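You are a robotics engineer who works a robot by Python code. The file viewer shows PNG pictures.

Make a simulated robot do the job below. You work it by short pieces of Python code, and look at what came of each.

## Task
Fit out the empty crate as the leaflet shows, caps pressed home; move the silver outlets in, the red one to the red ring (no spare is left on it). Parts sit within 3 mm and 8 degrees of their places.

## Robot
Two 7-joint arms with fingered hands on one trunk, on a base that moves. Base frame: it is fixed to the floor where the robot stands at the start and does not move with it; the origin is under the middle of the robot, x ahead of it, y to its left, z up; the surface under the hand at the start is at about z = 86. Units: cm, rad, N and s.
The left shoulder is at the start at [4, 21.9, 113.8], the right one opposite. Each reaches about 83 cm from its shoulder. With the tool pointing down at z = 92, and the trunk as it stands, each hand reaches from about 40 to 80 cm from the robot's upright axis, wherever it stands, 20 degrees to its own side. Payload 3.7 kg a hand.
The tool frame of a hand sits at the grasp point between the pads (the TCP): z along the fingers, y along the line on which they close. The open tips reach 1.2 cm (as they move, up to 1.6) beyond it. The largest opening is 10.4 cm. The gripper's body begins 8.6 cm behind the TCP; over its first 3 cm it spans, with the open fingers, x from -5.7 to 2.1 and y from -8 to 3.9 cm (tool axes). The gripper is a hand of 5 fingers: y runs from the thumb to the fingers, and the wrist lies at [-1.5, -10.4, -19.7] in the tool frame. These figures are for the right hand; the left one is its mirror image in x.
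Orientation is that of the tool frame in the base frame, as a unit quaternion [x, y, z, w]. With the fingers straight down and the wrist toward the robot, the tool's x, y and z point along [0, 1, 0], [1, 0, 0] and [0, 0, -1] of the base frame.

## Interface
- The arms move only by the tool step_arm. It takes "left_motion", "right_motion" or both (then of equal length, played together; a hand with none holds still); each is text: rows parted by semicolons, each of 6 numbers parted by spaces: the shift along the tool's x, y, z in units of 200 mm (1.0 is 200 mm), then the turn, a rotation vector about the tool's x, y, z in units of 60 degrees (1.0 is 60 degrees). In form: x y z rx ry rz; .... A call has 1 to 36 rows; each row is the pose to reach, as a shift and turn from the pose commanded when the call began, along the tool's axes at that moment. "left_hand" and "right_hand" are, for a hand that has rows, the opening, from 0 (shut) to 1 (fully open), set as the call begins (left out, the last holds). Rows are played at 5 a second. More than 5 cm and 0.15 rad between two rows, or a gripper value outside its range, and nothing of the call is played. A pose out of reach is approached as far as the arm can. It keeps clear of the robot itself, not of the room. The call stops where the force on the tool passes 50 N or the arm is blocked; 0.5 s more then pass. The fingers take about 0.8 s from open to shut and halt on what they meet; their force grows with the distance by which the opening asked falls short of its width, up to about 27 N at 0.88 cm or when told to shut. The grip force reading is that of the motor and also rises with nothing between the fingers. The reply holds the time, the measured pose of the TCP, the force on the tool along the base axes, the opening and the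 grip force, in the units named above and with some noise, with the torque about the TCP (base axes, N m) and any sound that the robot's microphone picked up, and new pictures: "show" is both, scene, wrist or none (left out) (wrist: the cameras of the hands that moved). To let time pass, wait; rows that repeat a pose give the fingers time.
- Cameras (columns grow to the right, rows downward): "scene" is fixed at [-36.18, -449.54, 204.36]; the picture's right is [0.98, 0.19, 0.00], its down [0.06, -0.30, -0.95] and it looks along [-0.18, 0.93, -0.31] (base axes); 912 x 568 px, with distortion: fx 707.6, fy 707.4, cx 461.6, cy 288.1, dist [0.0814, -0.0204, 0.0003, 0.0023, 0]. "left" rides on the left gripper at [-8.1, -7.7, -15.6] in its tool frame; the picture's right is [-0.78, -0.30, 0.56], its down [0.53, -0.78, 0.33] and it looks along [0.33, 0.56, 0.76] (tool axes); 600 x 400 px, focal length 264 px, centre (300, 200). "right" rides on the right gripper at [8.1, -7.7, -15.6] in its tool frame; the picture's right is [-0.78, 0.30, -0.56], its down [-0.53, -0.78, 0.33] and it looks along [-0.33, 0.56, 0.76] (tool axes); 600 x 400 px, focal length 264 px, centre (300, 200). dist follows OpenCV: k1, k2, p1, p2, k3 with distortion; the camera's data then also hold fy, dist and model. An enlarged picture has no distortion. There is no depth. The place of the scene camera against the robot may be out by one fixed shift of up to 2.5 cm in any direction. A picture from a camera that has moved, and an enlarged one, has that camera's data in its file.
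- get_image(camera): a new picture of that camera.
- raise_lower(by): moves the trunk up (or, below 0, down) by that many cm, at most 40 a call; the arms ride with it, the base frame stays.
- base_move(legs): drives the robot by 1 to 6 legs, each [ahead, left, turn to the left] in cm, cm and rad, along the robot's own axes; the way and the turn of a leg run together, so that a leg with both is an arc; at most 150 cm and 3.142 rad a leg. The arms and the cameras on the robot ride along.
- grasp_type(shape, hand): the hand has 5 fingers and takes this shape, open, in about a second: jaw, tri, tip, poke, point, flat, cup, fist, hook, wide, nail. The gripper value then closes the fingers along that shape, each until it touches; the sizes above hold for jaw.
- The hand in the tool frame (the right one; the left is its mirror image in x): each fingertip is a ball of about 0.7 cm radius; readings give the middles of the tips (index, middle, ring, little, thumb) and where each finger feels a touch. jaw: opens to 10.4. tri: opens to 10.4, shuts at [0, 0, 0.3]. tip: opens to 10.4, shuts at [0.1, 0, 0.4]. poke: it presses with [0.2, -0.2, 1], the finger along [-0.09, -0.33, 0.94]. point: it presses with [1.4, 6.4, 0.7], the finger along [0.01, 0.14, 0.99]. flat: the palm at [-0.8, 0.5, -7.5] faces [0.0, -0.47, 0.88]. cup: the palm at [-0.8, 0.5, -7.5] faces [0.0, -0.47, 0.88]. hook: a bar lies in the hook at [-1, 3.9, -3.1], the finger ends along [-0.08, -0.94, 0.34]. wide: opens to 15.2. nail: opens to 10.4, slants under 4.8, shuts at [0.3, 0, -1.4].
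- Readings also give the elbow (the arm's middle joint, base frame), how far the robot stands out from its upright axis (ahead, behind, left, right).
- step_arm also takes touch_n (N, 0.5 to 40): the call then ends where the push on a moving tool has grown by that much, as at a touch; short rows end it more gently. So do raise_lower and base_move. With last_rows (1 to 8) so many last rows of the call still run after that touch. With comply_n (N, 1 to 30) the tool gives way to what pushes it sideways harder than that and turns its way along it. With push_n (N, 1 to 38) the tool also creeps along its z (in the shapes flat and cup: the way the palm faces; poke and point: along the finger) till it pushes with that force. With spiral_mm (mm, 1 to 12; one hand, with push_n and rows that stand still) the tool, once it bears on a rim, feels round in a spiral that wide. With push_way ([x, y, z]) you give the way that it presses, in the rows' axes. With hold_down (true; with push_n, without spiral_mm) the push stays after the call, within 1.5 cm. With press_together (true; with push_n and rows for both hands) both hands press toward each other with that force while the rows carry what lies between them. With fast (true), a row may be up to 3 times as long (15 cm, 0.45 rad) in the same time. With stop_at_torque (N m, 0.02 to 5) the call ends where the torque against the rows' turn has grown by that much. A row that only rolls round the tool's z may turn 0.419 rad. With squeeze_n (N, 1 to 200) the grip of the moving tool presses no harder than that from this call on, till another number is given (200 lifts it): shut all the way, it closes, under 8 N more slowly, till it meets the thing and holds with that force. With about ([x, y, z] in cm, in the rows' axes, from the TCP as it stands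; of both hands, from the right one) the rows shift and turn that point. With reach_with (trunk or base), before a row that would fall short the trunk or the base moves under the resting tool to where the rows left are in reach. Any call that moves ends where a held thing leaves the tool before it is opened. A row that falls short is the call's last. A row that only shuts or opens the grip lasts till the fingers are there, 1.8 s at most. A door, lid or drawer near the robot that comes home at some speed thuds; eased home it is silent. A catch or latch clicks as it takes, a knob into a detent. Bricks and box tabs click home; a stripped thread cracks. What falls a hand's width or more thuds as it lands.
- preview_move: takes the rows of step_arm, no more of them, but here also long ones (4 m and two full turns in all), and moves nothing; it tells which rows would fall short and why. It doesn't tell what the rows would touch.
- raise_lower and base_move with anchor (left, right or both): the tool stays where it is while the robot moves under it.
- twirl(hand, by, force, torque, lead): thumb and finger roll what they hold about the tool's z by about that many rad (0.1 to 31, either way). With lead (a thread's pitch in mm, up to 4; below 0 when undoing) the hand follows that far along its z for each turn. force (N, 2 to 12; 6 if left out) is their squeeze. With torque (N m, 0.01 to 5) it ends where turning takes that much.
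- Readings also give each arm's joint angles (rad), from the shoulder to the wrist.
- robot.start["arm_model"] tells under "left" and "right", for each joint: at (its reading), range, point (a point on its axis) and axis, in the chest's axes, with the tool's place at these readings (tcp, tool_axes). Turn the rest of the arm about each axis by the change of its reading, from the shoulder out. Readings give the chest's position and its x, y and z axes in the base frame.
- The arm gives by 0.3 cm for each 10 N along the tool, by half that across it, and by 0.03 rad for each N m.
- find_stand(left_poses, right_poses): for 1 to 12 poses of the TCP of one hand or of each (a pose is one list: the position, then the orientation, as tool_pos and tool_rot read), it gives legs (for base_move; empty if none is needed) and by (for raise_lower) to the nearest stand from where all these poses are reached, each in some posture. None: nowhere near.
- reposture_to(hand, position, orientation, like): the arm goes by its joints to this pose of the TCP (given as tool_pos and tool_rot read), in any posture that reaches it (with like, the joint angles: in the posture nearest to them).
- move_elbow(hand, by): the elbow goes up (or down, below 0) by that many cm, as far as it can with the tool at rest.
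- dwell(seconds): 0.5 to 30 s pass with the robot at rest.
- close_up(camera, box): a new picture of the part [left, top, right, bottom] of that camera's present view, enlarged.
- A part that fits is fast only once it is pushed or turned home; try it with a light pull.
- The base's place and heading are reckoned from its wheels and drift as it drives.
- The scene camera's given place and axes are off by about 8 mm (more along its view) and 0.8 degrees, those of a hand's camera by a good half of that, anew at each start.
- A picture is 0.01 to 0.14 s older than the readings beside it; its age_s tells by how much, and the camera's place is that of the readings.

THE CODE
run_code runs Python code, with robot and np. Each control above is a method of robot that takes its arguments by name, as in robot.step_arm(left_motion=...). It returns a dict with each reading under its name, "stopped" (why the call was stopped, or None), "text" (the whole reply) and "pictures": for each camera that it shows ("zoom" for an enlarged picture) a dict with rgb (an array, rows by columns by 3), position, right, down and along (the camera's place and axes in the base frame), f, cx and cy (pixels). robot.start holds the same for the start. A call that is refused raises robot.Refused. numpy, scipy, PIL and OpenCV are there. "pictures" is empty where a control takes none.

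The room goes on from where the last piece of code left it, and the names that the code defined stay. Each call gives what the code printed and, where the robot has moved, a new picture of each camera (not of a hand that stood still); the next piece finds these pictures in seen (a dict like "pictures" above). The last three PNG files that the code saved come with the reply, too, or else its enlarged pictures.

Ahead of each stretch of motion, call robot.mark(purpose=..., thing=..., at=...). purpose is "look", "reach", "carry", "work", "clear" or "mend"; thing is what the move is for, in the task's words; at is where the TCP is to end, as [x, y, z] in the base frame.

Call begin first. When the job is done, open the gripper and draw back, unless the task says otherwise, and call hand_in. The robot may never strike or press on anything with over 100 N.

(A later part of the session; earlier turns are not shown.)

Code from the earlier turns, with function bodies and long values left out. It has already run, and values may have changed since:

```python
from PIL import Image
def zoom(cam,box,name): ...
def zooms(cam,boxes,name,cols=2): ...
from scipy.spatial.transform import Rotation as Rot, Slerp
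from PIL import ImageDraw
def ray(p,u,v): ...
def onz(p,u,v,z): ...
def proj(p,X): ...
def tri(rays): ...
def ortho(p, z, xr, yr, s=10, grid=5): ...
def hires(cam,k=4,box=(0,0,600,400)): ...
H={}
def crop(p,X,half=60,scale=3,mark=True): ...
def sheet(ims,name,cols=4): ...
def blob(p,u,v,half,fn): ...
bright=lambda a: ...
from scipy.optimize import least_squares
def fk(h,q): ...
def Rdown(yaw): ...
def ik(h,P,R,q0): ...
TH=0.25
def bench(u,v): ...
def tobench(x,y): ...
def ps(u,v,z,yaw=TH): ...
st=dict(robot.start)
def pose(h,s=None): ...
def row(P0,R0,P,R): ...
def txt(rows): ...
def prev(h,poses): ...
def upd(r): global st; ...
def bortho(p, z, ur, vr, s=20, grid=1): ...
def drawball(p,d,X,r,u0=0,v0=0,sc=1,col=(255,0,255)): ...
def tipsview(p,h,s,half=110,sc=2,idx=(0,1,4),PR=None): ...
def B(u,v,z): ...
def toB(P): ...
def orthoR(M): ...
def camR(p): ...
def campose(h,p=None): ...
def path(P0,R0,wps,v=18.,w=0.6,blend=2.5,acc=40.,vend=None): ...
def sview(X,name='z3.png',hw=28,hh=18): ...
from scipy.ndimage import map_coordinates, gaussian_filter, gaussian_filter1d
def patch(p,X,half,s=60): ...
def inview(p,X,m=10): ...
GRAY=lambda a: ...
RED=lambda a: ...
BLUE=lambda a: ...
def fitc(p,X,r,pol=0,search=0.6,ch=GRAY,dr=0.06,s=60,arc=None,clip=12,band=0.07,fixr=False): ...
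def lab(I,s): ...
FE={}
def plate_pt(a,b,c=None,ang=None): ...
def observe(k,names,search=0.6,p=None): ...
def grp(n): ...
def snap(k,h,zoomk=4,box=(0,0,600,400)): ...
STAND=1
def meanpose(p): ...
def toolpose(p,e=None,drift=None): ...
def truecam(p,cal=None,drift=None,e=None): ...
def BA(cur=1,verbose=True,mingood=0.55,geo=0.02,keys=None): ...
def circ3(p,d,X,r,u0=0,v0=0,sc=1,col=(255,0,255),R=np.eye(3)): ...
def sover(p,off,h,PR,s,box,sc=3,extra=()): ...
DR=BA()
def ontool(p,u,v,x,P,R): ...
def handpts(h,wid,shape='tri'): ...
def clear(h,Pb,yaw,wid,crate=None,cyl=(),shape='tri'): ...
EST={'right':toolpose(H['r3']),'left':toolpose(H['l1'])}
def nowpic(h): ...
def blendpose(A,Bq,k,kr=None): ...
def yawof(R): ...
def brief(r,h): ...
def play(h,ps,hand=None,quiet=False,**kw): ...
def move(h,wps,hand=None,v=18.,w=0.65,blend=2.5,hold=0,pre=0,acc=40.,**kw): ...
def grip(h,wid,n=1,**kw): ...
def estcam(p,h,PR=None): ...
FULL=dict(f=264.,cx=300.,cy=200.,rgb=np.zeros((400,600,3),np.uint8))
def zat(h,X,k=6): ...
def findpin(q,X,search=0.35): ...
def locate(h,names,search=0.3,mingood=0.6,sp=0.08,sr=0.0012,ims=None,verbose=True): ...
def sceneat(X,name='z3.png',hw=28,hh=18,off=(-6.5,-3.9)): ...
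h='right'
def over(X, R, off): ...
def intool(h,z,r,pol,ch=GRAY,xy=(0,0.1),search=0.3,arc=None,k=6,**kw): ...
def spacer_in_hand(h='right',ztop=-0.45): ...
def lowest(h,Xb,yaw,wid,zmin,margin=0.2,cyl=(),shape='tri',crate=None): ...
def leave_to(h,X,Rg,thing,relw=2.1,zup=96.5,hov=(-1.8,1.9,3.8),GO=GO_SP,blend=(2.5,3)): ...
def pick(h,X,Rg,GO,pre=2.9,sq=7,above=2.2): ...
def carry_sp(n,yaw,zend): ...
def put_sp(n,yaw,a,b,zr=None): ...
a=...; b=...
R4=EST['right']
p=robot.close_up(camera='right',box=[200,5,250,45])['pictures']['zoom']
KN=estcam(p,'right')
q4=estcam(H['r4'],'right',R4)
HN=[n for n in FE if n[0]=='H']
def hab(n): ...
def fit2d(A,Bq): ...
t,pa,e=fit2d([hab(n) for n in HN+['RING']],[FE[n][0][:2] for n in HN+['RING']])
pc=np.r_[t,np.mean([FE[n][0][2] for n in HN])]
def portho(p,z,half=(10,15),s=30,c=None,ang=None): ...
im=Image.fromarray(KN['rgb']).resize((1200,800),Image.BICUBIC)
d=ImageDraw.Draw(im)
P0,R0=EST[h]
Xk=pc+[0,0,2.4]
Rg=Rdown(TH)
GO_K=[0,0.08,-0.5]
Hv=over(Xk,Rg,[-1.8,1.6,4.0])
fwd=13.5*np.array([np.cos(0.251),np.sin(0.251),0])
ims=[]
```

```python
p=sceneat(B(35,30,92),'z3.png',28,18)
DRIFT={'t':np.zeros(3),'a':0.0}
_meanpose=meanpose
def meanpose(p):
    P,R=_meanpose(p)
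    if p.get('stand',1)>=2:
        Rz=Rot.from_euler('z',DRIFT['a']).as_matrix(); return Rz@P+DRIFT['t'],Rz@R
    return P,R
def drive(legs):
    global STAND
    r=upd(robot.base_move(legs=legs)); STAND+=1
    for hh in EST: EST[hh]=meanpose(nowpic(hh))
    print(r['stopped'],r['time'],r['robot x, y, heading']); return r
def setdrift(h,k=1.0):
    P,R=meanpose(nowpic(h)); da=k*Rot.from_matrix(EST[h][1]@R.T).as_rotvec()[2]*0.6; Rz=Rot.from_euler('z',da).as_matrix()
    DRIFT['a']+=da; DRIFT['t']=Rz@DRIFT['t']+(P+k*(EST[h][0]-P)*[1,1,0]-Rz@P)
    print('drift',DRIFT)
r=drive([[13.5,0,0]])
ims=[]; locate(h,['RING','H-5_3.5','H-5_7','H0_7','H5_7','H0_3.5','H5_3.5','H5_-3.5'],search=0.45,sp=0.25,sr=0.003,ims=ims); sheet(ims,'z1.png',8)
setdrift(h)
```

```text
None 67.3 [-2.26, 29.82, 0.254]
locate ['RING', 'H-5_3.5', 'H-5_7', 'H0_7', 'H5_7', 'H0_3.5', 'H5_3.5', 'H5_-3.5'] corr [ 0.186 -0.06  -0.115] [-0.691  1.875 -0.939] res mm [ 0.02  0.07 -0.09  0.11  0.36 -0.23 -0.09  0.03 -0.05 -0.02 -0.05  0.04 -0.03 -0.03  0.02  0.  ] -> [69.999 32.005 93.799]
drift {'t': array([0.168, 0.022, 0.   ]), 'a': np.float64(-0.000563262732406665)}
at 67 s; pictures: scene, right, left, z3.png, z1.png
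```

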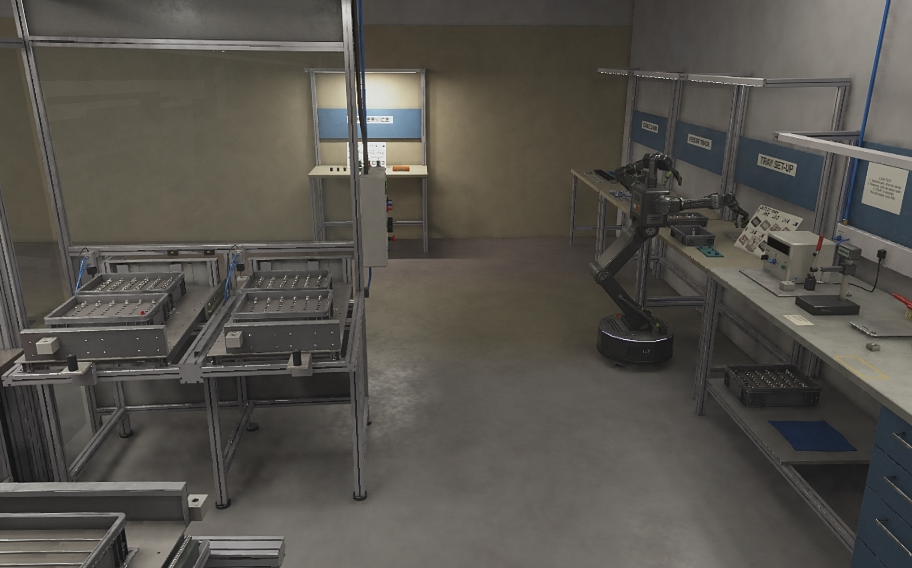

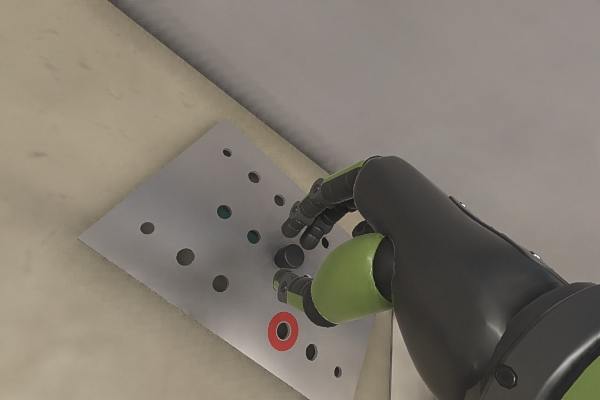

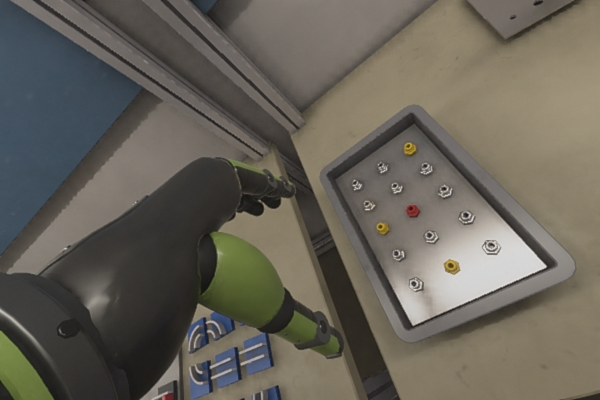

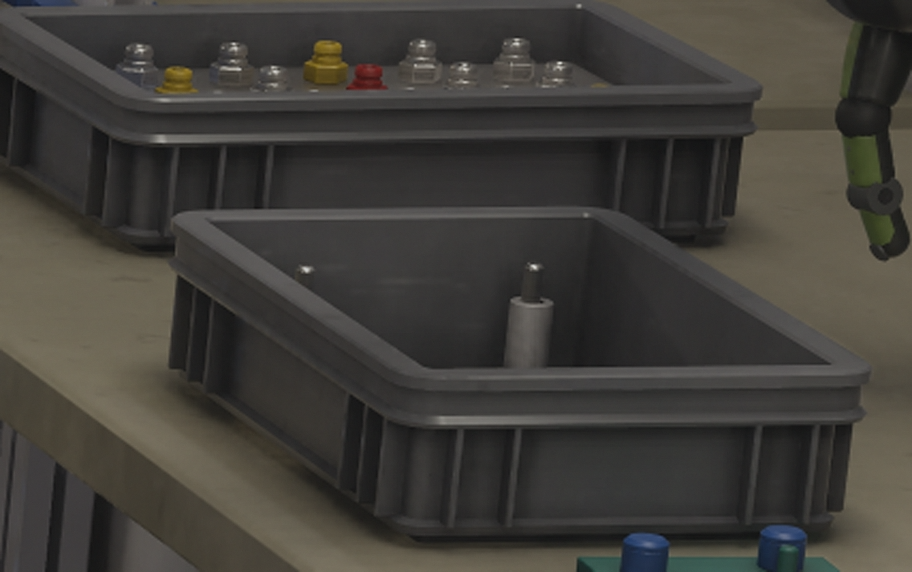

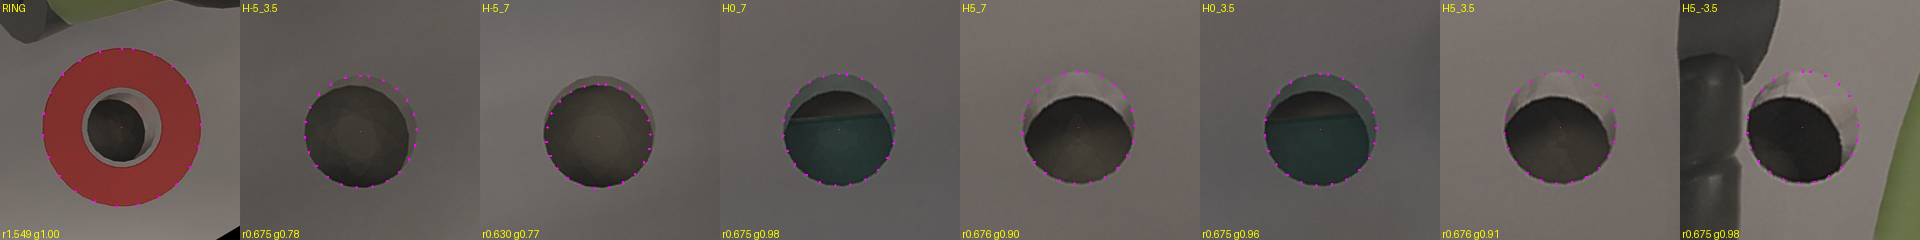

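```python
snap('l2','left',4,(300,100,600,400)); L2=EST['left']
q=truecam(H['r2']); ims=[]
for z in(86.4,86.7,87.0):
    f=fitc(q,np.r_[FE['PNR'][0][:2],z],0.39,0,0.25,dr=0,arc=(np.radians(15)+TH,np.radians(165)+TH),fixr=True); print(z,toB(f['X']-FE['PNR'][0]),f['good']); ims.append(f['im'])
sheet(ims,'z1.png')
locate(h,['RING','H-5_3.5','H0_7','H5_7','H0_3.5','H5_3.5','H5_-3.5','H-5_-7'],sp=0.1,sr=0.002)
print(prev('right',[(over(Xk,Rg,GO_K),Rg)]).split('\n')[0])
G=over(Xk,Rg,GO_K)
move(h,[(G+[0,0,2.3],Rg),(G,Rg)],hand=3.3/10.4,blend=1.0,v=12)
locate(h,['RING','H-5_3.5','H0_7','H5_7','H0_3.5','H5_3.5','H5_-3.5','H-5_-7'],sp=0.1,sr=0.002)
print(EST[h][1].T@(Xk-EST[h][0]))
```

```text
86.4 [ 0.011 -0.083 -5.586] 0.9666666666666667
86.7 [ 0.005 -0.008 -5.286] 0.9666666666666667
87.0 [-0.001  0.068 -4.986] 0.95
locate ['RING', 'H-5_3.5', 'H0_7', 'H5_7', 'H0_3.5', 'H5_3.5', 'H5_-3.5', 'H-5_-7'] corr [-0.008  0.015  0.029] [0.123 0.094 0.457] res mm [ 0.01  0.03 -0.01  0.    0.01  0.01  0.01  0.01 -0.    0.    0.   -0.03 -0.03 -0.01  0.   -0.01] -> [69.991 32.02  93.828]
every row is in reach
t 68.6 stop None | est [71.522 30.06  89.483] read [71.511 30.027 89.539] yaw 0.004 F [0.1, 0.6, -0.1] T [-0.01, 0.01, 0.0] w 3.17 g 0.2
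   tips [0.94, 2.41, 0.46] [-0.95, 2.29, 0.41] [0.01, -2.38, 0.34] {}
locate ['RING', 'H-5_3.5', 'H0_7', 'H5_7', 'H0_3.5', 'H5_3.5', 'H5_-3.5', 'H-5_-7'] corr [-0.013 -0.075  0.144] [-1.101  0.794  2.572] res mm [-0.04  0.09  0.52 -0.11 -0.11  0.04 -0.06 -0.01 -0.08  0.01 -0.02 -0.03  0.03 -0.06 -0.01  0.06] -> [71.508 29.985 89.627]
[ 0.08   0.096 -0.347]
at 69 s; pictures: scene, right, z1.png
```

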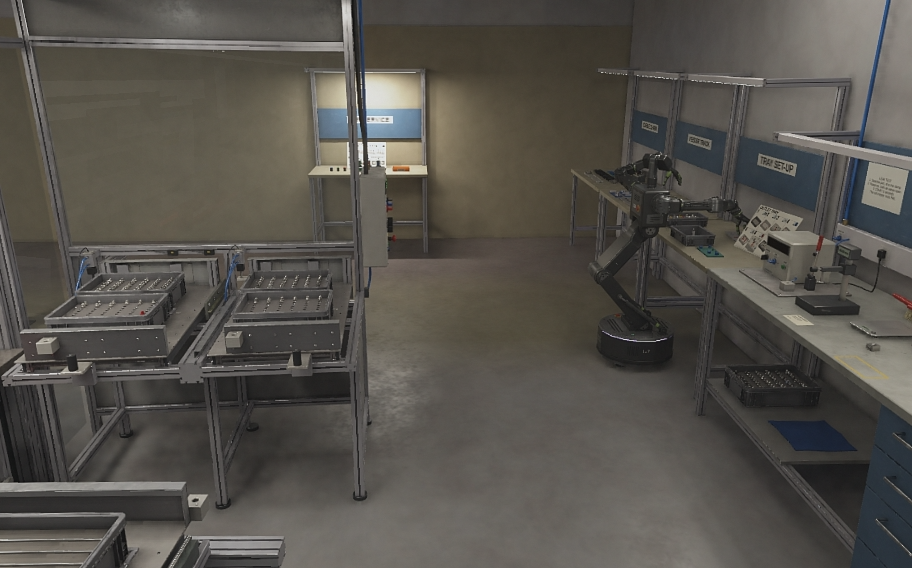

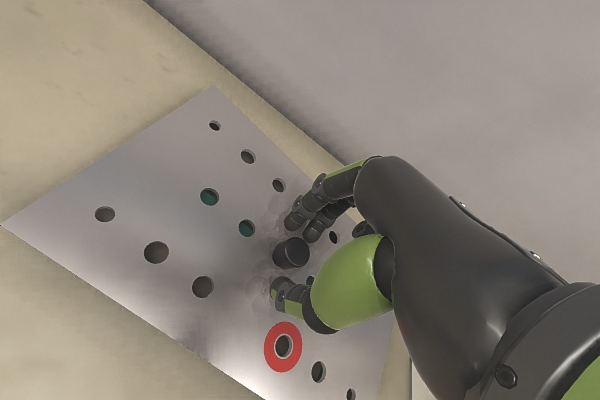

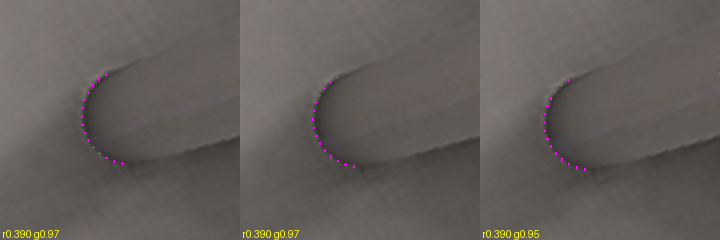

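```python
r=grip(h,0,n=2,squeeze_n=22)
PH=[(-5,-3.5,1.55,1,RED)]+[(a_,b_,0.675,0,GRAY) for a_,b_ in[(-5,3.5),(-5,7),(0,7),(5,7),(0,3.5),(5,3.5),(-5,-7),(5,-3.5)]]+[(a_,b_,0.472,0,GRAY) for a_,b_ in[(5,10.5),(-5,10.5),(-5,-10.5)]]
def plate_in_hand(h,T0,search=0.25,ims=None):
    """T0=(t,R): guess of the plate in the tool frame; returns the fitted one"""
    P,R=EST[h]; obs=[]
    for a_,b_,r_,pol,ch in PH:
        X=P+R@(T0[0]+T0[1]@[a_,b_,0])
        if not inview(estcam(FULL,h),X,10): continue
        q=zat(h,X,4); f=fitc(q,X,r_,pol,search,ch,dr=0.0,clip=(3 if pol==0 else 12))
        if ims is not None: ims.append(lab(f['im'],'%g,%g'%(a_,b_)))
        if f['good']>0.7 and abs(f['r']/r_-1)<0.035: obs.append((np.array([a_,b_,0.]),q,f['uv']))
    def TT(e): return T0[0]+e[:3],Rot.from_rotvec(e[3:]).as_matrix()@T0[1]
    def res(e):
        t,Rr=TT(e); o=[e/[1,1,1,.1,.1,.1]]
        for m,q,uv in obs:
            X=P+R@(t+Rr@m); o.append((proj(q,X)-uv)/q['f']*((X-q['position'])@q['along'])/0.008)
        return np.concatenate(o)
    s=least_squares(res,np.zeros(6),loss='soft_l1',f_scale=2,x_scale=[1,1,1,.1,.1,.1]); t,Rr=TT(s.x)
    W=R@Rr; print('plate n',len(obs),'in tool',t,'change deg',np.degrees(s.x[3:]),'max res mm %.2f'%(np.abs(s.fun[6:]).max()*0.08),'| world',toB(P+R@t),'yaw %.4f'%(np.arctan2(W[1,0],W[0,0])-TH),'tilt deg',np.degrees(toB(W[:,2])[:2]))
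    return t,Rr
P,R=EST[h]; PT=(R.T@(pc-P),R.T@Rot.from_euler('z',pa).as_matrix())
PT=plate_in_hand(h,PT)
robot.mark(purpose='carry',thing='plate',at=list(B(35.3,24.4,92.8)))
if r['right_grip_width']>1.0:
    r=move(h,[(P+[0,0,3],R),(B(69.5,29,98.2),R)],blend=2,v=10,acc=20)
    ims=[]; PT=plate_in_hand(h,PT,0.5,ims); sheet(ims,'z1.png',6)
```

```text
t 70.3 stop None | est [71.514 30.006 89.604] read [71.545 30.124 89.474] yaw 0.005 F [1.0, 0.3, 0.0] T [-0.01, -0.05, -0.01] w 1.53 g 15.9
   tips [0.9, 1.33, 0.39] [-0.87, 1.35, 0.25] [0.03, -1.39, 0.25] {'left_mean force': [0.1, -0.17, -0.1], 'right_mean force': [0.34, 0.06, -0.02], 'right_touch': [[0.62, 0.99, 0.37], [-0.56, 1.08, 0.32], None, None, [-0.02, -0.95, 0.28]]}
plate n 10 in tool [0.001 0.087 2.003] change deg [ 0.006 -0.024 -0.029] max res mm 0.04 | world [71.601 30.004 87.601] yaw -0.1684 tilt deg [0.006 0.024]
t 72.4 stop None | est [69.546 29.038 98.144] read [69.592 29.077 98.088] yaw 0.004 F [0.4, -0.8, -4.6] T [0.01, 0.01, -0.02] w 1.3 g 22.0
   tips [0.89, 1.31, 0.42] [-0.9, 1.37, 0.48] [0.03, -1.39, 0.25] {'right_touch': [[0.57, 0.98, 0.4], [-0.59, 1.12, 0.42], None, None, [-0.01, -0.88, 0.28]]}
plate n 9 in tool [0.037 0.041 2.071] change deg [ 1.312  0.624 -1.473] max res mm 0.04 | world [69.587 29.072 96.073] yaw -0.1428 tilt deg [ 1.297 -0.57 ]
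at 72 s; pictures: scene, right, z1.png
```

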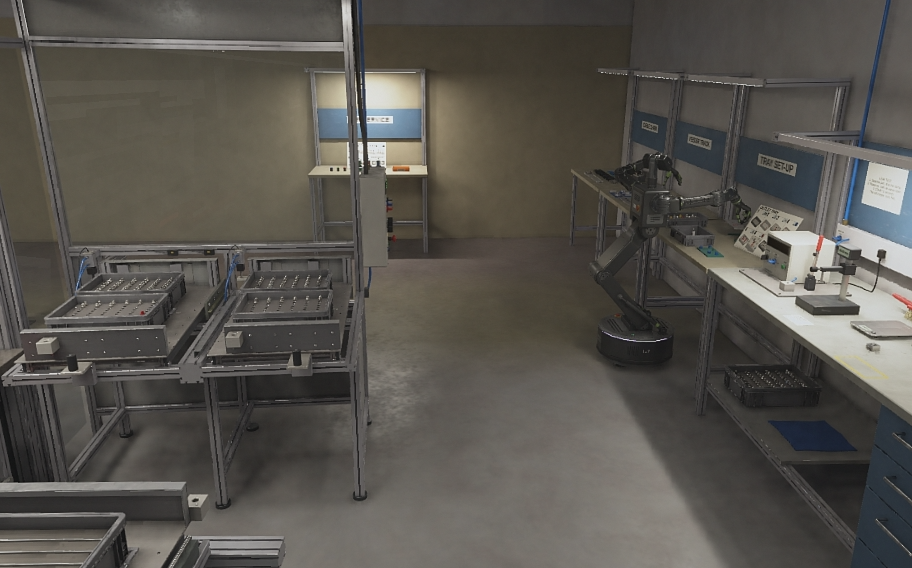

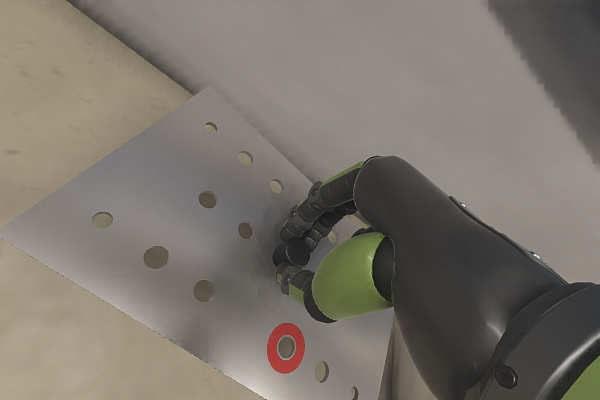

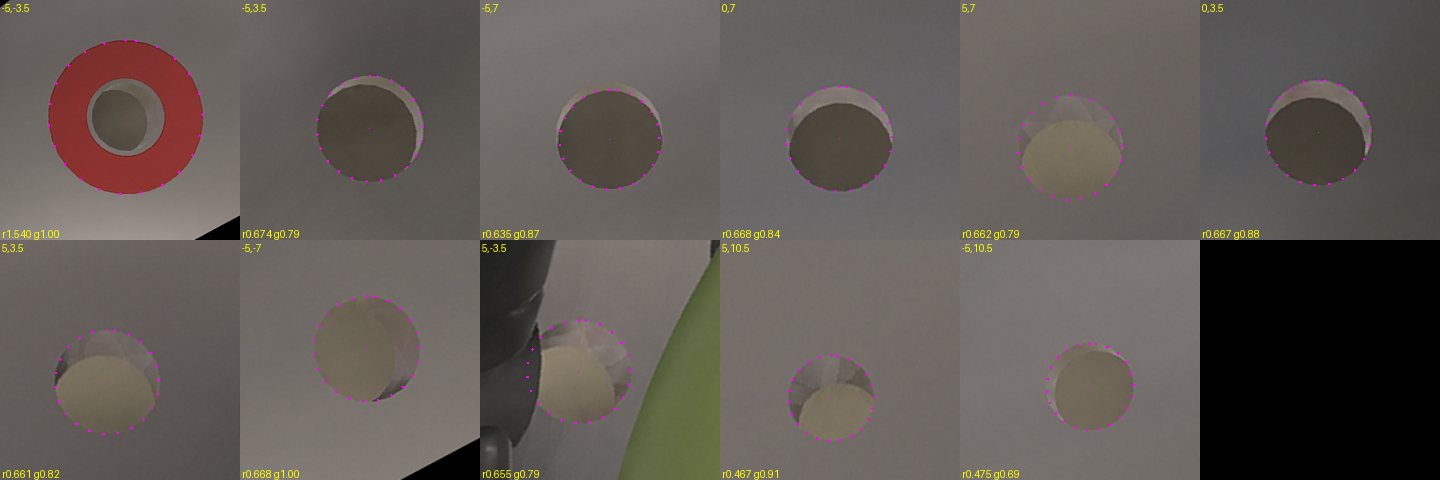

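```python
r=drive([[-13.5,0,0]])
print(r['right_contact_force'],r['right_grasp_force'],r['right_touch'])
PT=plate_in_hand(h,PT,0.4)
snap('l3','left',4,(300,0,600,300))
# outlet tops in the old crate, as a fixed mark for the base's drift
OL=[[ 'S','Y','S'],['S','S','S'],['Y','R','S'],['S','S','S'],['S','S','Y']]   # rows near..far, columns left..right
ims=[]; q=truecam(H['l1'])
for i in range(5):
    for j in range(3):
        n='O%d%d'%(i,j); X=B(36.9+4.45*i,75.7+0.06*i-4.93*j,92.7)
        f=fitc(q,X,0.35,-1,0.6,dr=0.06); FE[n]=[f['X'].copy(),0.35,-1,GRAY]; ims.append(lab(f['im'],n))
sheet(ims,'z1.png',6)
```

```text
None 74.3 [-15.63, 26.49, 0.248]
[-0.2, 1.0, -5.4] 21.7 [[0.57, 0.99, 0.39], [-0.55, 1.05, 0.39], None, None, [0.0, -0.97, 0.33]]
plate n 10 in tool [0.034 0.036 2.074] change deg [ 0.055 -0.068 -0.039] max res mm 0.08 | world [56.182 29.023 96.048] yaw -0.1440 tilt deg [ 1.286 -0.497]
at 74 s; pictures: scene, right, left, z1.png
```

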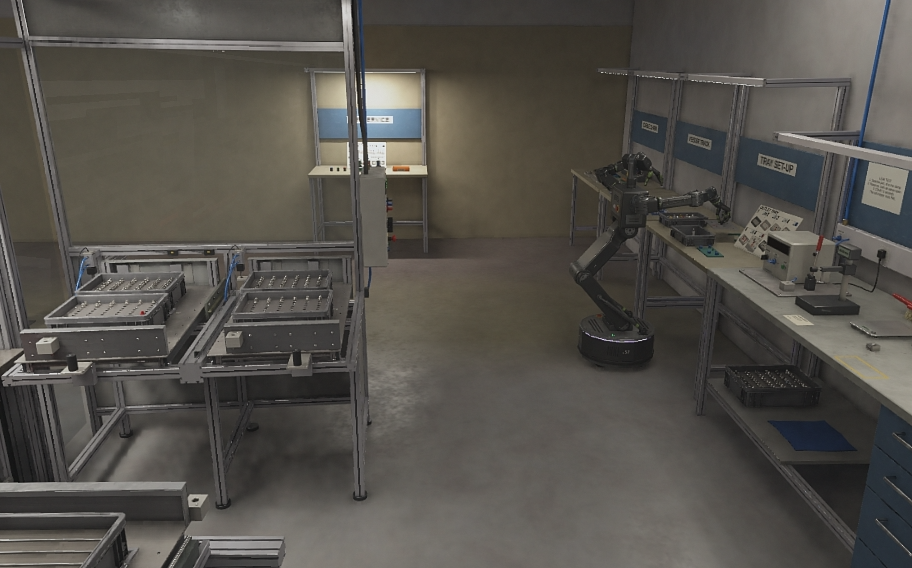

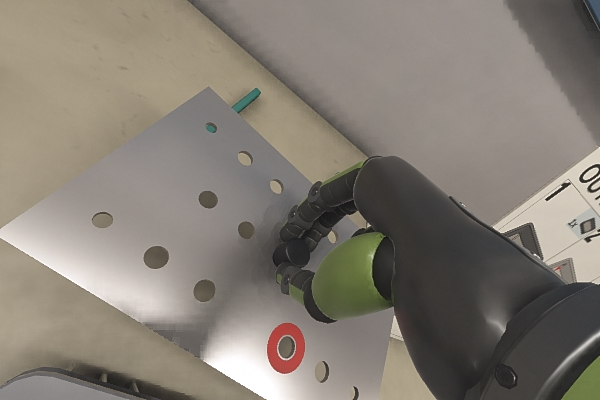

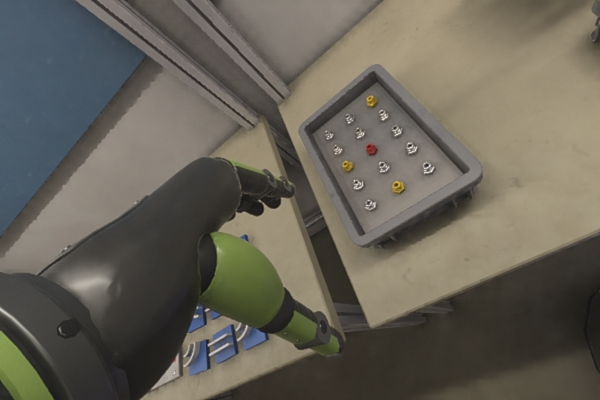

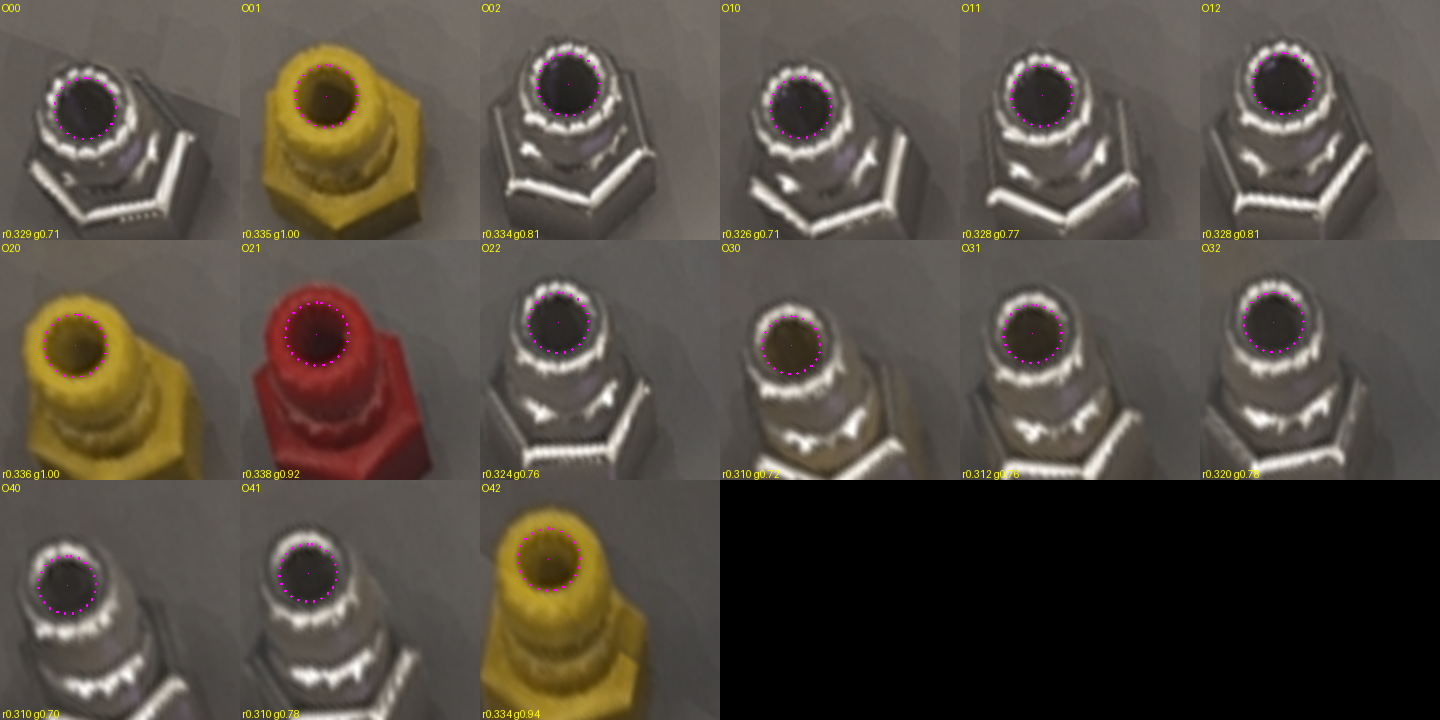

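```python
ON=['O%d%d'%(i,j) for i in range(5) for j in range(3)]
P1,R1=toolpose(H['l1']); EST['left']=(P1.copy(),R1.copy())
locate('left',ON,search=0.4,sp=0.3,sr=0.004)
P3,R3=EST['left']; da=Rot.from_matrix(R3@R1.T).as_rotvec()[2]; Rz=Rot.from_euler('z',da).as_matrix()
b1=np.array([-15.53,26.58,0]); btrue=Rz@(b1-P1)+P3; print('true base',btrue,0.251+da,'odometry',st['robot x, y, heading'])
od=st['robot x, y, heading']; DRIFT['a']=0.251+da-od[2]; Rz=Rot.from_euler('z',DRIFT['a']).as_matrix()
DRIFT['t']=(btrue-Rz@np.array([od[0],od[1],0]))*[1,1,0]; print(DRIFT)
EST['right']=meanpose(nowpic('right')); print(toB(EST['right'][0]))
PINS=['PNL','PNR','PFL','PFR']
t,ca,e=fit2d([(-5,10.5),(-5,-10.5),(5,10.5),(5,-10.5)],[FE[n][0][:2] for n in PINS]); cc=np.r_[t,0]; print(toB(cc),ca-TH,e)
def tool_for_plate(c,ang,PT):
    R=Rot.from_euler('z',ang).as_matrix()@PT[1].T; return np.array(c)-R@PT[0],R
T,RT=tool_for_plate(cc+[0,0,94.9],ca,PT); print(toB(T),yawof(RT))
P,R=EST[h]
r=move(h,[(T+[0,0,1.2],RT),(T,RT)],blend=3,v=12,acc=20)
PT=plate_in_hand(h,PT,0.3)
snap('r5','right',3); R5=EST[h]
```

```text
locate ['O00', 'O01', 'O02', 'O10', 'O11', 'O12', 'O20', 'O21', 'O22', 'O42'] corr [-0.055 -0.042  0.01 ] [ 0.386 -0.206 -0.182] res mm [ 0.02 -0.01  0.01  0.01 -0.01 -0.01  0.02  0.    0.   -0.   -0.02  0.01 -0.06 -0.    0.03  0.01  0.   -0.    0.01 -0.  ] -> [ 24.923  78.427 114.688]
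true base [-15.583  26.529   0.01 ] 0.250818450527082 odometry [-15.63, 26.49, 0.248]
{'t': array([0.122, 0.083, 0.   ]), 'a': np.float64(0.002818450527082017)}
[56.015 29.253 98.121]
[35.309 24.381  0.   ] -0.004218308975015295 0.006759244035237089
[35.225 24.357 96.973] 0.14224841526493476
t 77.3 stop None | est [35.226 24.293 97.022] read [35.227 24.229 97.072] yaw 0.142 F [-0.4, -0.8, -4.9] T [0.0, 0.04, -0.04] w 1.38 g 22.3
   tips [0.68, 1.25, 0.46] [-0.95, 1.45, 0.23] [0.03, -1.39, 0.25] {'right_touch': [[0.62, 0.99, 0.47], [-0.58, 1.13, 0.53], None, None, [0.03, -0.91, 0.26]]}
plate n 11 in tool [-0.018  0.043  2.072] change deg [-0.139 -0.806  0.359] max res mm 0.04 | world [35.326 24.267 94.952] yaw -0.0107 tilt deg [-0.299  0.75 ]
at 77 s; pictures: scene, right, 471_zoom.png, 472_zoom.png, 473_zoom.png
```

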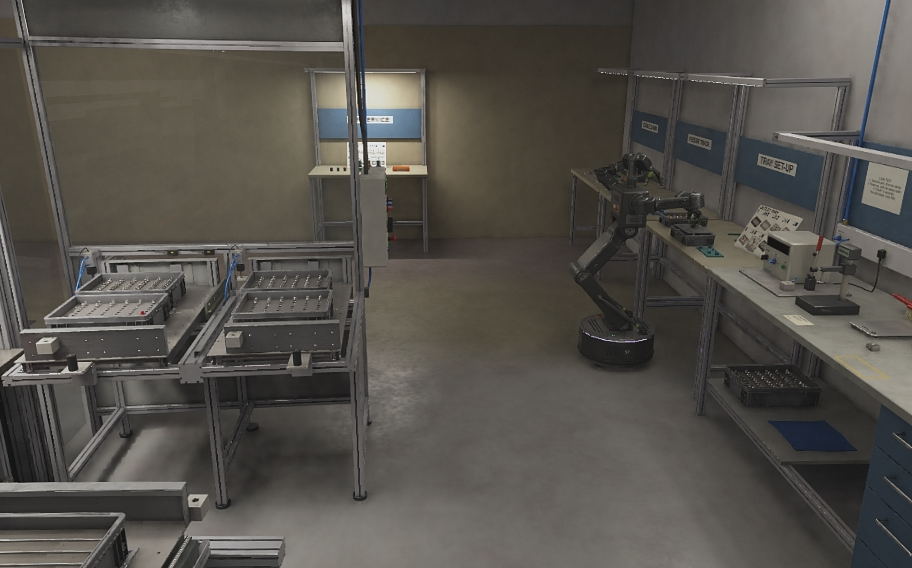

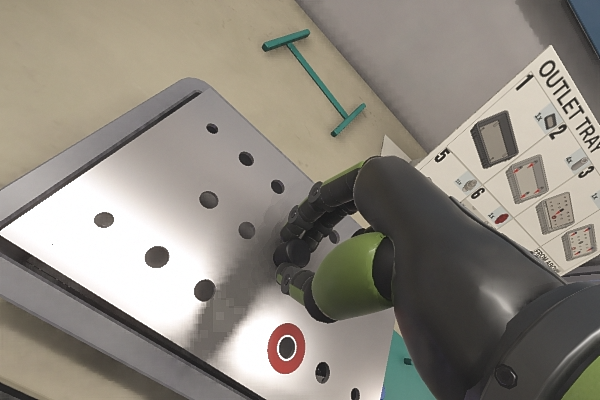

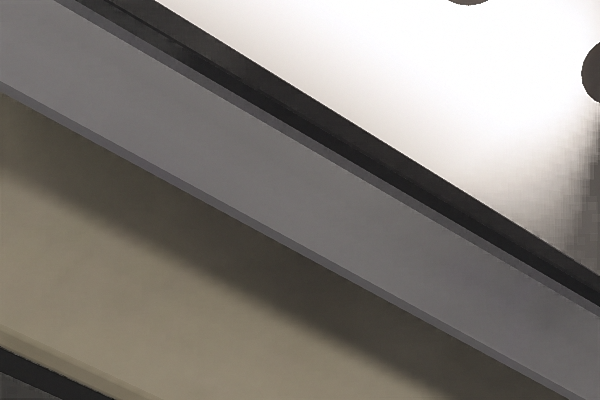

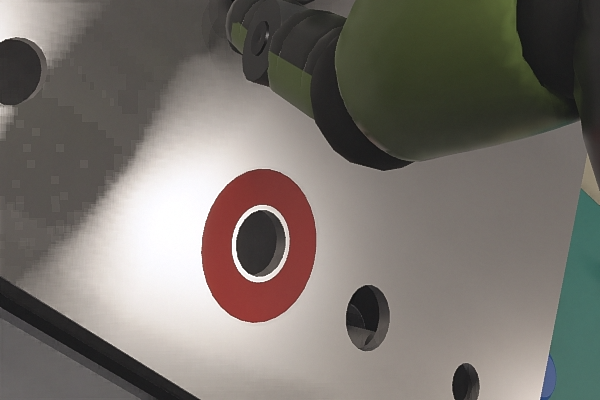

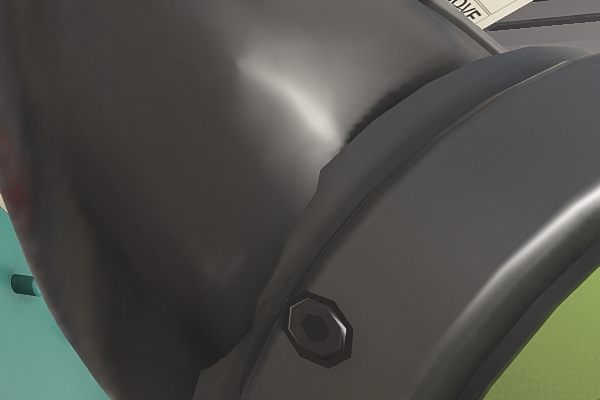

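```python
def cpt(a,b,z,c=None,ang=None):
    c=cc if c is None else c; ang=ca if ang is None else ang
    a=np.asarray(a,float);b=np.asarray(b,float)
    return np.stack([c[0]+a*np.cos(ang)-b*np.sin(ang),c[1]+a*np.sin(ang)+b*np.cos(ang),0*a+0*b+z],-1)
def prof(p,axis,rng,seg,z):
    s=np.arange(rng[0],rng[1],0.01); t=np.linspace(seg[0],seg[1],40); S,T_=np.meshgrid(s,t)
    X=cpt(S,T_,z) if axis==0 else cpt(T_,S,z)
    uv=proj(p,X)-0.5; g=map_coordinates(p['rgb'].astype(float).mean(-1),[uv[...,1],uv[...,0]],order=1).mean(0)
    d=gaussian_filter1d(g,2,order=1); pk=[i for i in range(2,len(d)-2) if abs(d[i])>0.35 and abs(d[i])>=abs(d[i-1]) and abs(d[i])>abs(d[i+1])]
    return ' '.join('%.2f(%+.1f)'%(s[i],d[i]) for i in pk)
q5=estcam(H['r5'],'right',R5)
V={'r1':truecam(H['r1']),'r2':truecam(H['r2']),'l0':truecam(H['l0'],drift=DR[0]),'r5':q5}
z=93.4
for nm,ax,rng,seg,ks in[('near-l',0,(-10.4,-8.2),(7,10),['r1','r5']),('near-m',0,(-10.4,-8.2),(0,3),['r1','r2','r5']),('near-r',0,(-10.4,-8.2),(-8,-5),['r1','r2']),('far',0,(8.2,10.4),(6,10),['r1','r2','l0']),('left-n',1,(13.1,15.4),(-6,-3),['r1','l0','r5']),('left-f',1,(13.1,15.4),(3,6),['r1','l0','r5']),('right',1,(-15.4,-13.1),(-3,3),['r2'])]:
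    for k in ks: print(nm,k,prof(V[k],ax,rng,seg,z))
portho(q5,z,(12,17),30,cc,ca).save('z1.png')
```

```text
near-l r1 -9.99(+6.1) -9.87(+5.2) -8.64(-4.1) -8.50(+0.8) -8.44(-2.9) -8.31(-0.6)
near-l r5 -9.99(+4.5) -9.88(+5.0) -8.65(-7.2) -8.50(-7.8) -8.27(+2.2)
near-m r1 -9.99(+5.8) -9.87(+5.3) -8.64(-4.5) -8.50(+0.7) -8.43(-3.7) -8.31(-0.6)
near-m r2 -10.30(-1.6) -10.28(-1.6) -10.21(-1.4) -9.99(+4.8) -9.89(+3.8) -9.72(+0.6) -9.58(+0.6) -9.45(+0.6) -9.32(+0.6) -9.19(+0.6) -9.07(+0.6) -8.93(+0.6) -8.65(-3.5) -8.49(-1.0)
near-m r5 -10.36(+0.4) -10.19(+0.5) -10.08(+0.4) -9.95(+5.3) -9.84(+3.8) -8.61(-3.8) -8.46(-8.3) -8.26(+1.2)
near-r r1 -9.99(+3.6) -9.87(+4.3) -8.64(-3.7) -8.42(-5.4)
near-r r2 -10.32(-2.1) -10.25(-2.2) -9.99(+3.5) -9.89(+4.8) -8.65(-3.8) -8.49(-0.8)
far r1 8.46(+5.7) 8.54(-0.4) 8.67(+3.5) 9.90(-2.8) 9.98(+6.5) 10.06(-0.5)
far r2 8.45(+7.8) 8.68(+3.5) 9.92(-2.0) 9.98(+7.0)
far l0 8.49(+3.1) 8.67(+3.5) 9.91(-2.9) 10.00(+4.5)
left-n r1 13.52(-2.0) 13.65(+5.1) 14.82(+1.2) 14.88(-5.8) 14.95(+0.4) 15.04(-4.1) 15.15(+1.2)
left-n l0 13.49(+2.8) 13.66(+1.7) 13.81(-0.5) 13.96(-0.5) 14.12(-0.5) 14.27(-0.5) 14.41(-0.5) 14.56(-0.5) 14.70(-0.5) 14.90(-2.2) 15.15(-0.4) 15.31(-0.4)
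left-n r5 13.49(-33.1) 13.58(-0.6) 13.68(+2.8) 13.88(+12.4) 15.11(-7.9) 15.18(+3.3)
left-f r1 13.51(+1.3) 13.65(+3.9) 14.88(-3.4) 14.98(+0.6) 15.05(-5.7) 15.15(+1.4) 15.23(+1.1)
left-f l0 13.49(+3.0) 13.66(+3.0) 14.82(+0.5) 14.90(-4.9) 15.00(+1.4)
left-f r5 13.37(+0.5) 13.44(-17.1) 13.51(+0.4) 13.74(+6.0) 13.94(+5.7) 15.17(-1.5) 15.24(+5.9)
right r2 -15.30(-0.8) -15.07(-1.0) -14.98(+4.8) -14.91(+3.2) -14.76(+0.5) -14.63(+0.6) -14.60(+0.6) -13.68(-2.6) -13.46(-6.6)
at 77 s; pictures: z1.png
```

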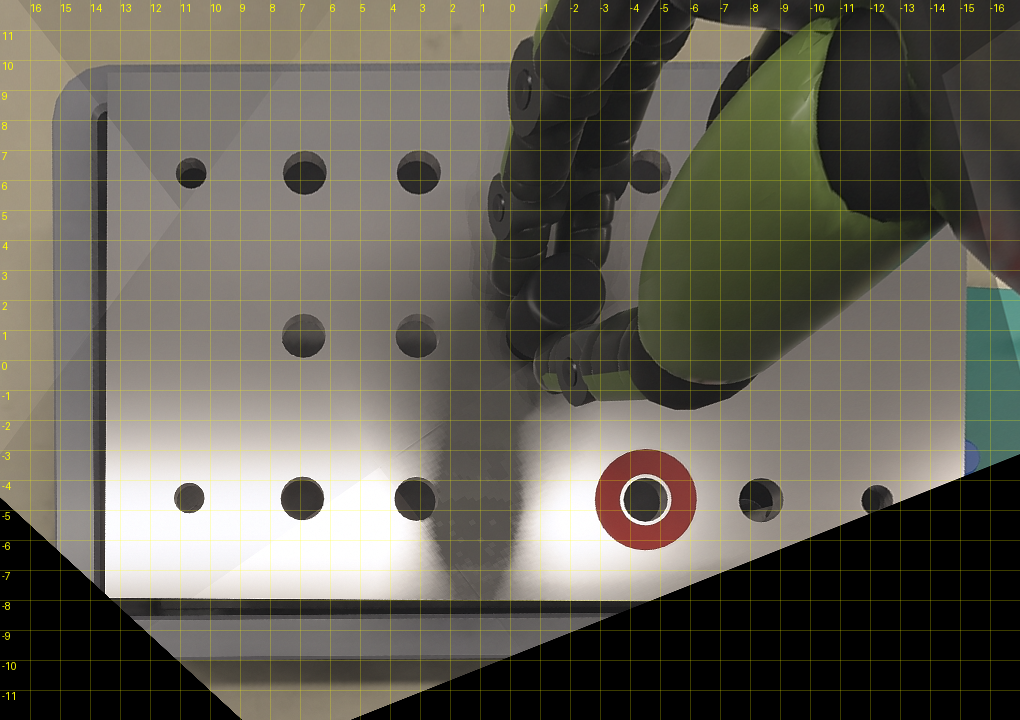

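```python
cc2=cpt(0.054,0.25,0); ca2=ca+0.006
T,RT=tool_for_plate(cc2+[0,0,92.8],ca2,PT)
r=move(h,[(T+[0,0,1.7],RT),(T,RT)],blend=0.3,v=3,touch_n=3)
PT=plate_in_hand(h,PT,0.2)
P,R=EST[h]; ims=[]
for a_,b_ in[(-5,10.5),(5,10.5),(-5,-10.5)]:
    X=cpt(a_,b_,91.98,cc2,ca2); q=zat(h,X,6); I=Image.fromarray(patch(q,X,1.0,200)); d=ImageDraw.Draw(I); d.ellipse([200-42,200-42,242,242],outline=(255,0,255)); ims.append(I)
sheet(ims,'z1.png',3)
```

```text
t 78.7 stop None | est [35.285 24.609 94.888] read [35.345 24.501 94.982] yaw 0.155 F [-0.7, -0.3, -4.6] T [-0.04, 0.03, 0.03] w 1.38 g 21.5
   tips [0.68, 1.25, 0.46] [-0.95, 1.45, 0.23] [0.03, -1.39, 0.25] {'right_touch': [[0.58, 1.03, 0.38], [-0.62, 1.1, 0.52], None, None, [0.1, -0.84, 0.32]]}
plate n 11 in tool [-0.018  0.044  2.073] change deg [-0.019  0.01   0.002] max res mm 0.05 | world [35.371 24.611 92.816] yaw 0.0020 tilt deg [0.087 0.006]
at 79 s; pictures: scene, right, z1.png
```

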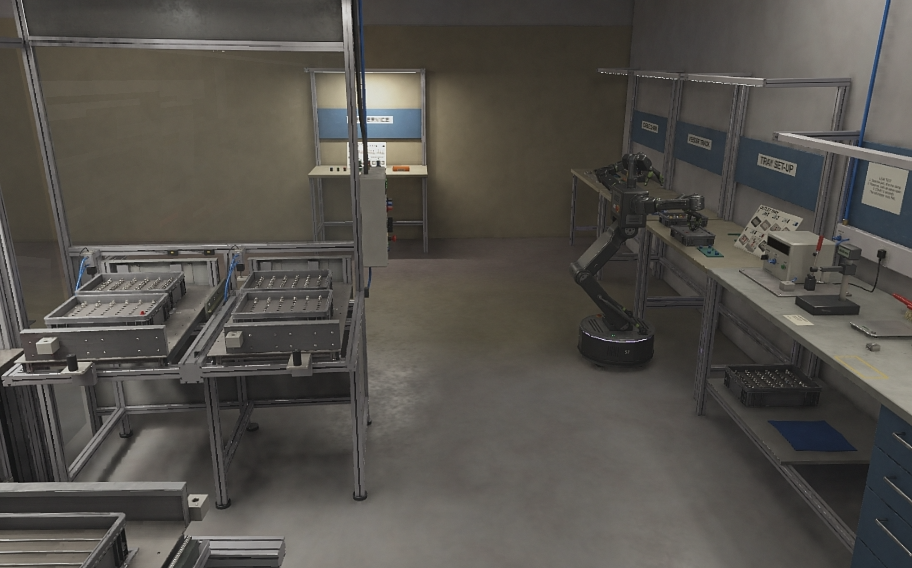

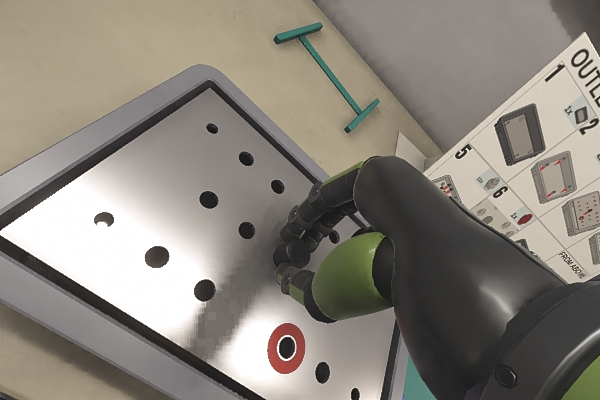

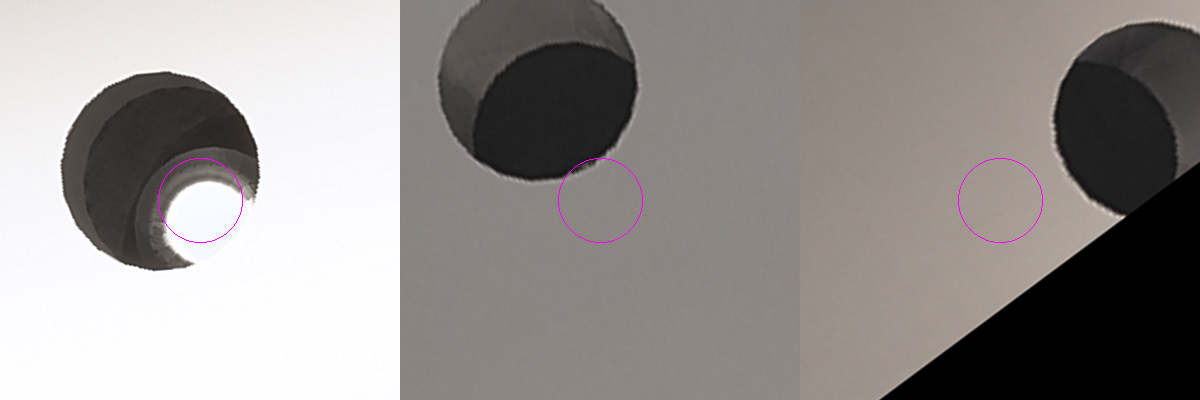

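```python
snap('r6','right',4,(0,0,300,400)); q6=estcam(H['r6'],'right'); cc_old,ca_old=cc.copy(),ca; cc,ca=cc2,ca2
for nm,ax,rng,seg in[('near b=7',0,(-10.4,-8.2),(6,8)),('near b=1',0,(-10.4,-8.2),(0,2)),('near b=-2',0,(-9.4,-8.2),(-3,-1)),('far b=11',0,(8.2,10.4),(10,12)),('far b=4',0,(8.2,10.4),(3,5)),('left a=-4',1,(13.1,15.4),(-5,-3)),('left a=6',1,(13.1,15.4),(5,7))]:
    print(nm,prof(q6,ax,rng,seg,93.4))
```

```text
near b=7 -10.11(+4.4) -10.00(+5.3) -8.77(-5.6) -8.58(-11.4) -8.37(+1.1)
near b=1 -10.23(+0.7) -10.11(+1.8) -10.01(+2.5) -9.82(+1.2) -9.73(+1.3) -9.59(+1.3) -8.78(-2.8) -8.59(-12.0) -8.38(+0.9) -8.33(+0.6)
near b=-2 -9.03(+1.3) -8.92(+1.3) -8.84(+1.3) -8.77(-0.4) -8.66(+1.1) -8.59(-6.2) -8.38(+1.3) -8.33(+0.9) -8.26(+0.4)
far b=11 8.31(+9.0) 8.61(+3.1) 9.86(+5.2) 9.93(-0.4)
far b=4 8.29(+8.4) 8.36(-0.7) 8.44(-0.5) 8.53(-0.6) 8.59(+2.4) 8.70(-0.6) 8.79(-0.6) 8.88(-0.6) 8.99(-0.6) 9.07(-0.6) 9.16(-0.6) 9.26(-0.6) 9.34(-0.6) 9.44(-0.6) 9.52(-0.6) 9.62(-0.6) 9.72(-0.6) 9.79(-0.5) 9.85(+1.9) 9.91(-0.7) 9.98(-0.7) 10.07(-0.7) 10.17(-0.7) 10.25(-0.7) 10.35(-0.7)
left a=-4 13.18(+0.8) 13.45(+6.9) 13.65(+9.1) 14.89(-6.9) 14.96(+4.2)
left a=6 13.12(+0.5) 13.24(+0.8) 13.30(+1.0) 13.46(+8.0) 13.67(+2.9) 14.90(-1.3) 14.97(+6.7)
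at 79 s; pictures: 498_zoom.png, 499_zoom.png, 500_zoom.png
```

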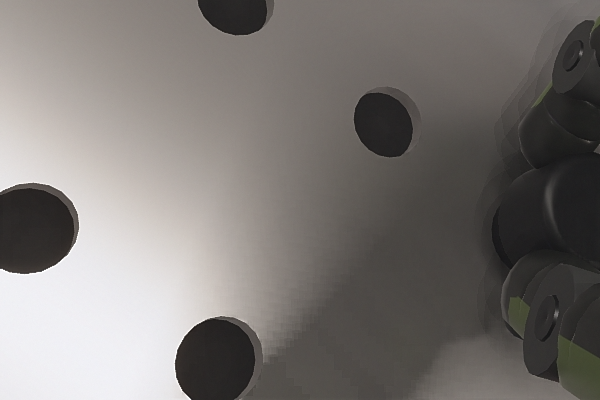

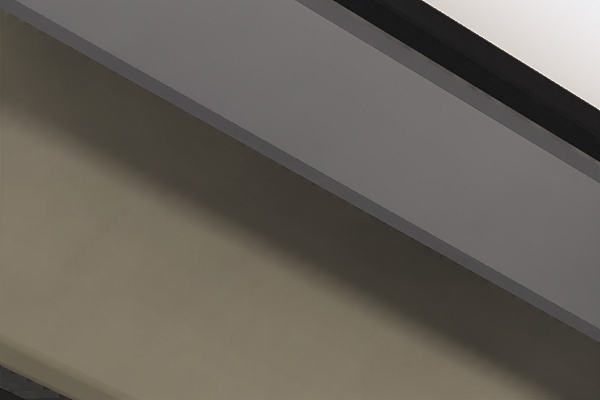

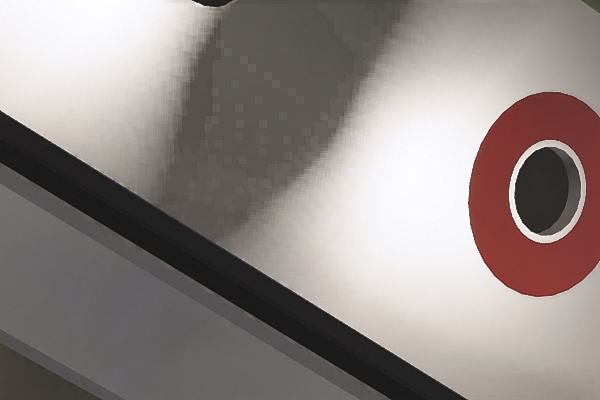

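```python
cc=cpt(-0.12,-0.02,0)
T,RT=tool_for_plate(cc+[0,0,90.45],ca,PT)
robot.mark(purpose='carry',thing='plate',at=list(T+[0,0,0.3]))
P,R=EST[h]
r=move(h,[([T[0],T[1],P[2]-0.1],RT),(T,RT)],blend=0.05,v=1.5,touch_n=5.5)
print(r['text'].split('\n')[0])
PT=plate_in_hand(h,PT,0.2)
```

```text
t 81.3 stop stopped in row 9 (right hand): the force on the tool changed by as much as was asked; the commanded pose now lies on the row's line, as far along as the tool got | est [35.078 24.668 93.201] read [35.078 24.668 93.201] yaw 0.155 F [-0.8, -0.1, 2.9] T [-0.01, 0.02, -0.02] w 1.18 g 21.5
   tips [0.94, 1.02, 0.35] [-1.0, 1.49, 0.48] [-0.01, -0.87, 0.1] {'right_touch': [[0.77, 1.07, 0.73], [-0.66, 1.37, 0.93], None, None, [0.06, -0.72, 0.11]], 'stopped in row 9 (right hand)': "the force on the tool changed by as much as was asked; the commanded pose now lies on the row's line, as far along as the tool got"}
time: 81.3
plate n 9 in tool [0.006 0.212 2.33 ] change deg [0.254 0.104 0.002] max res mm 0.03 | world [35.347 24.717 90.878] yaw 0.0019 tilt deg [-0.044  0.021]
at 81 s; pictures: scene, right, 512_zoom.png, 513_zoom.png, 514_zoom.png
```

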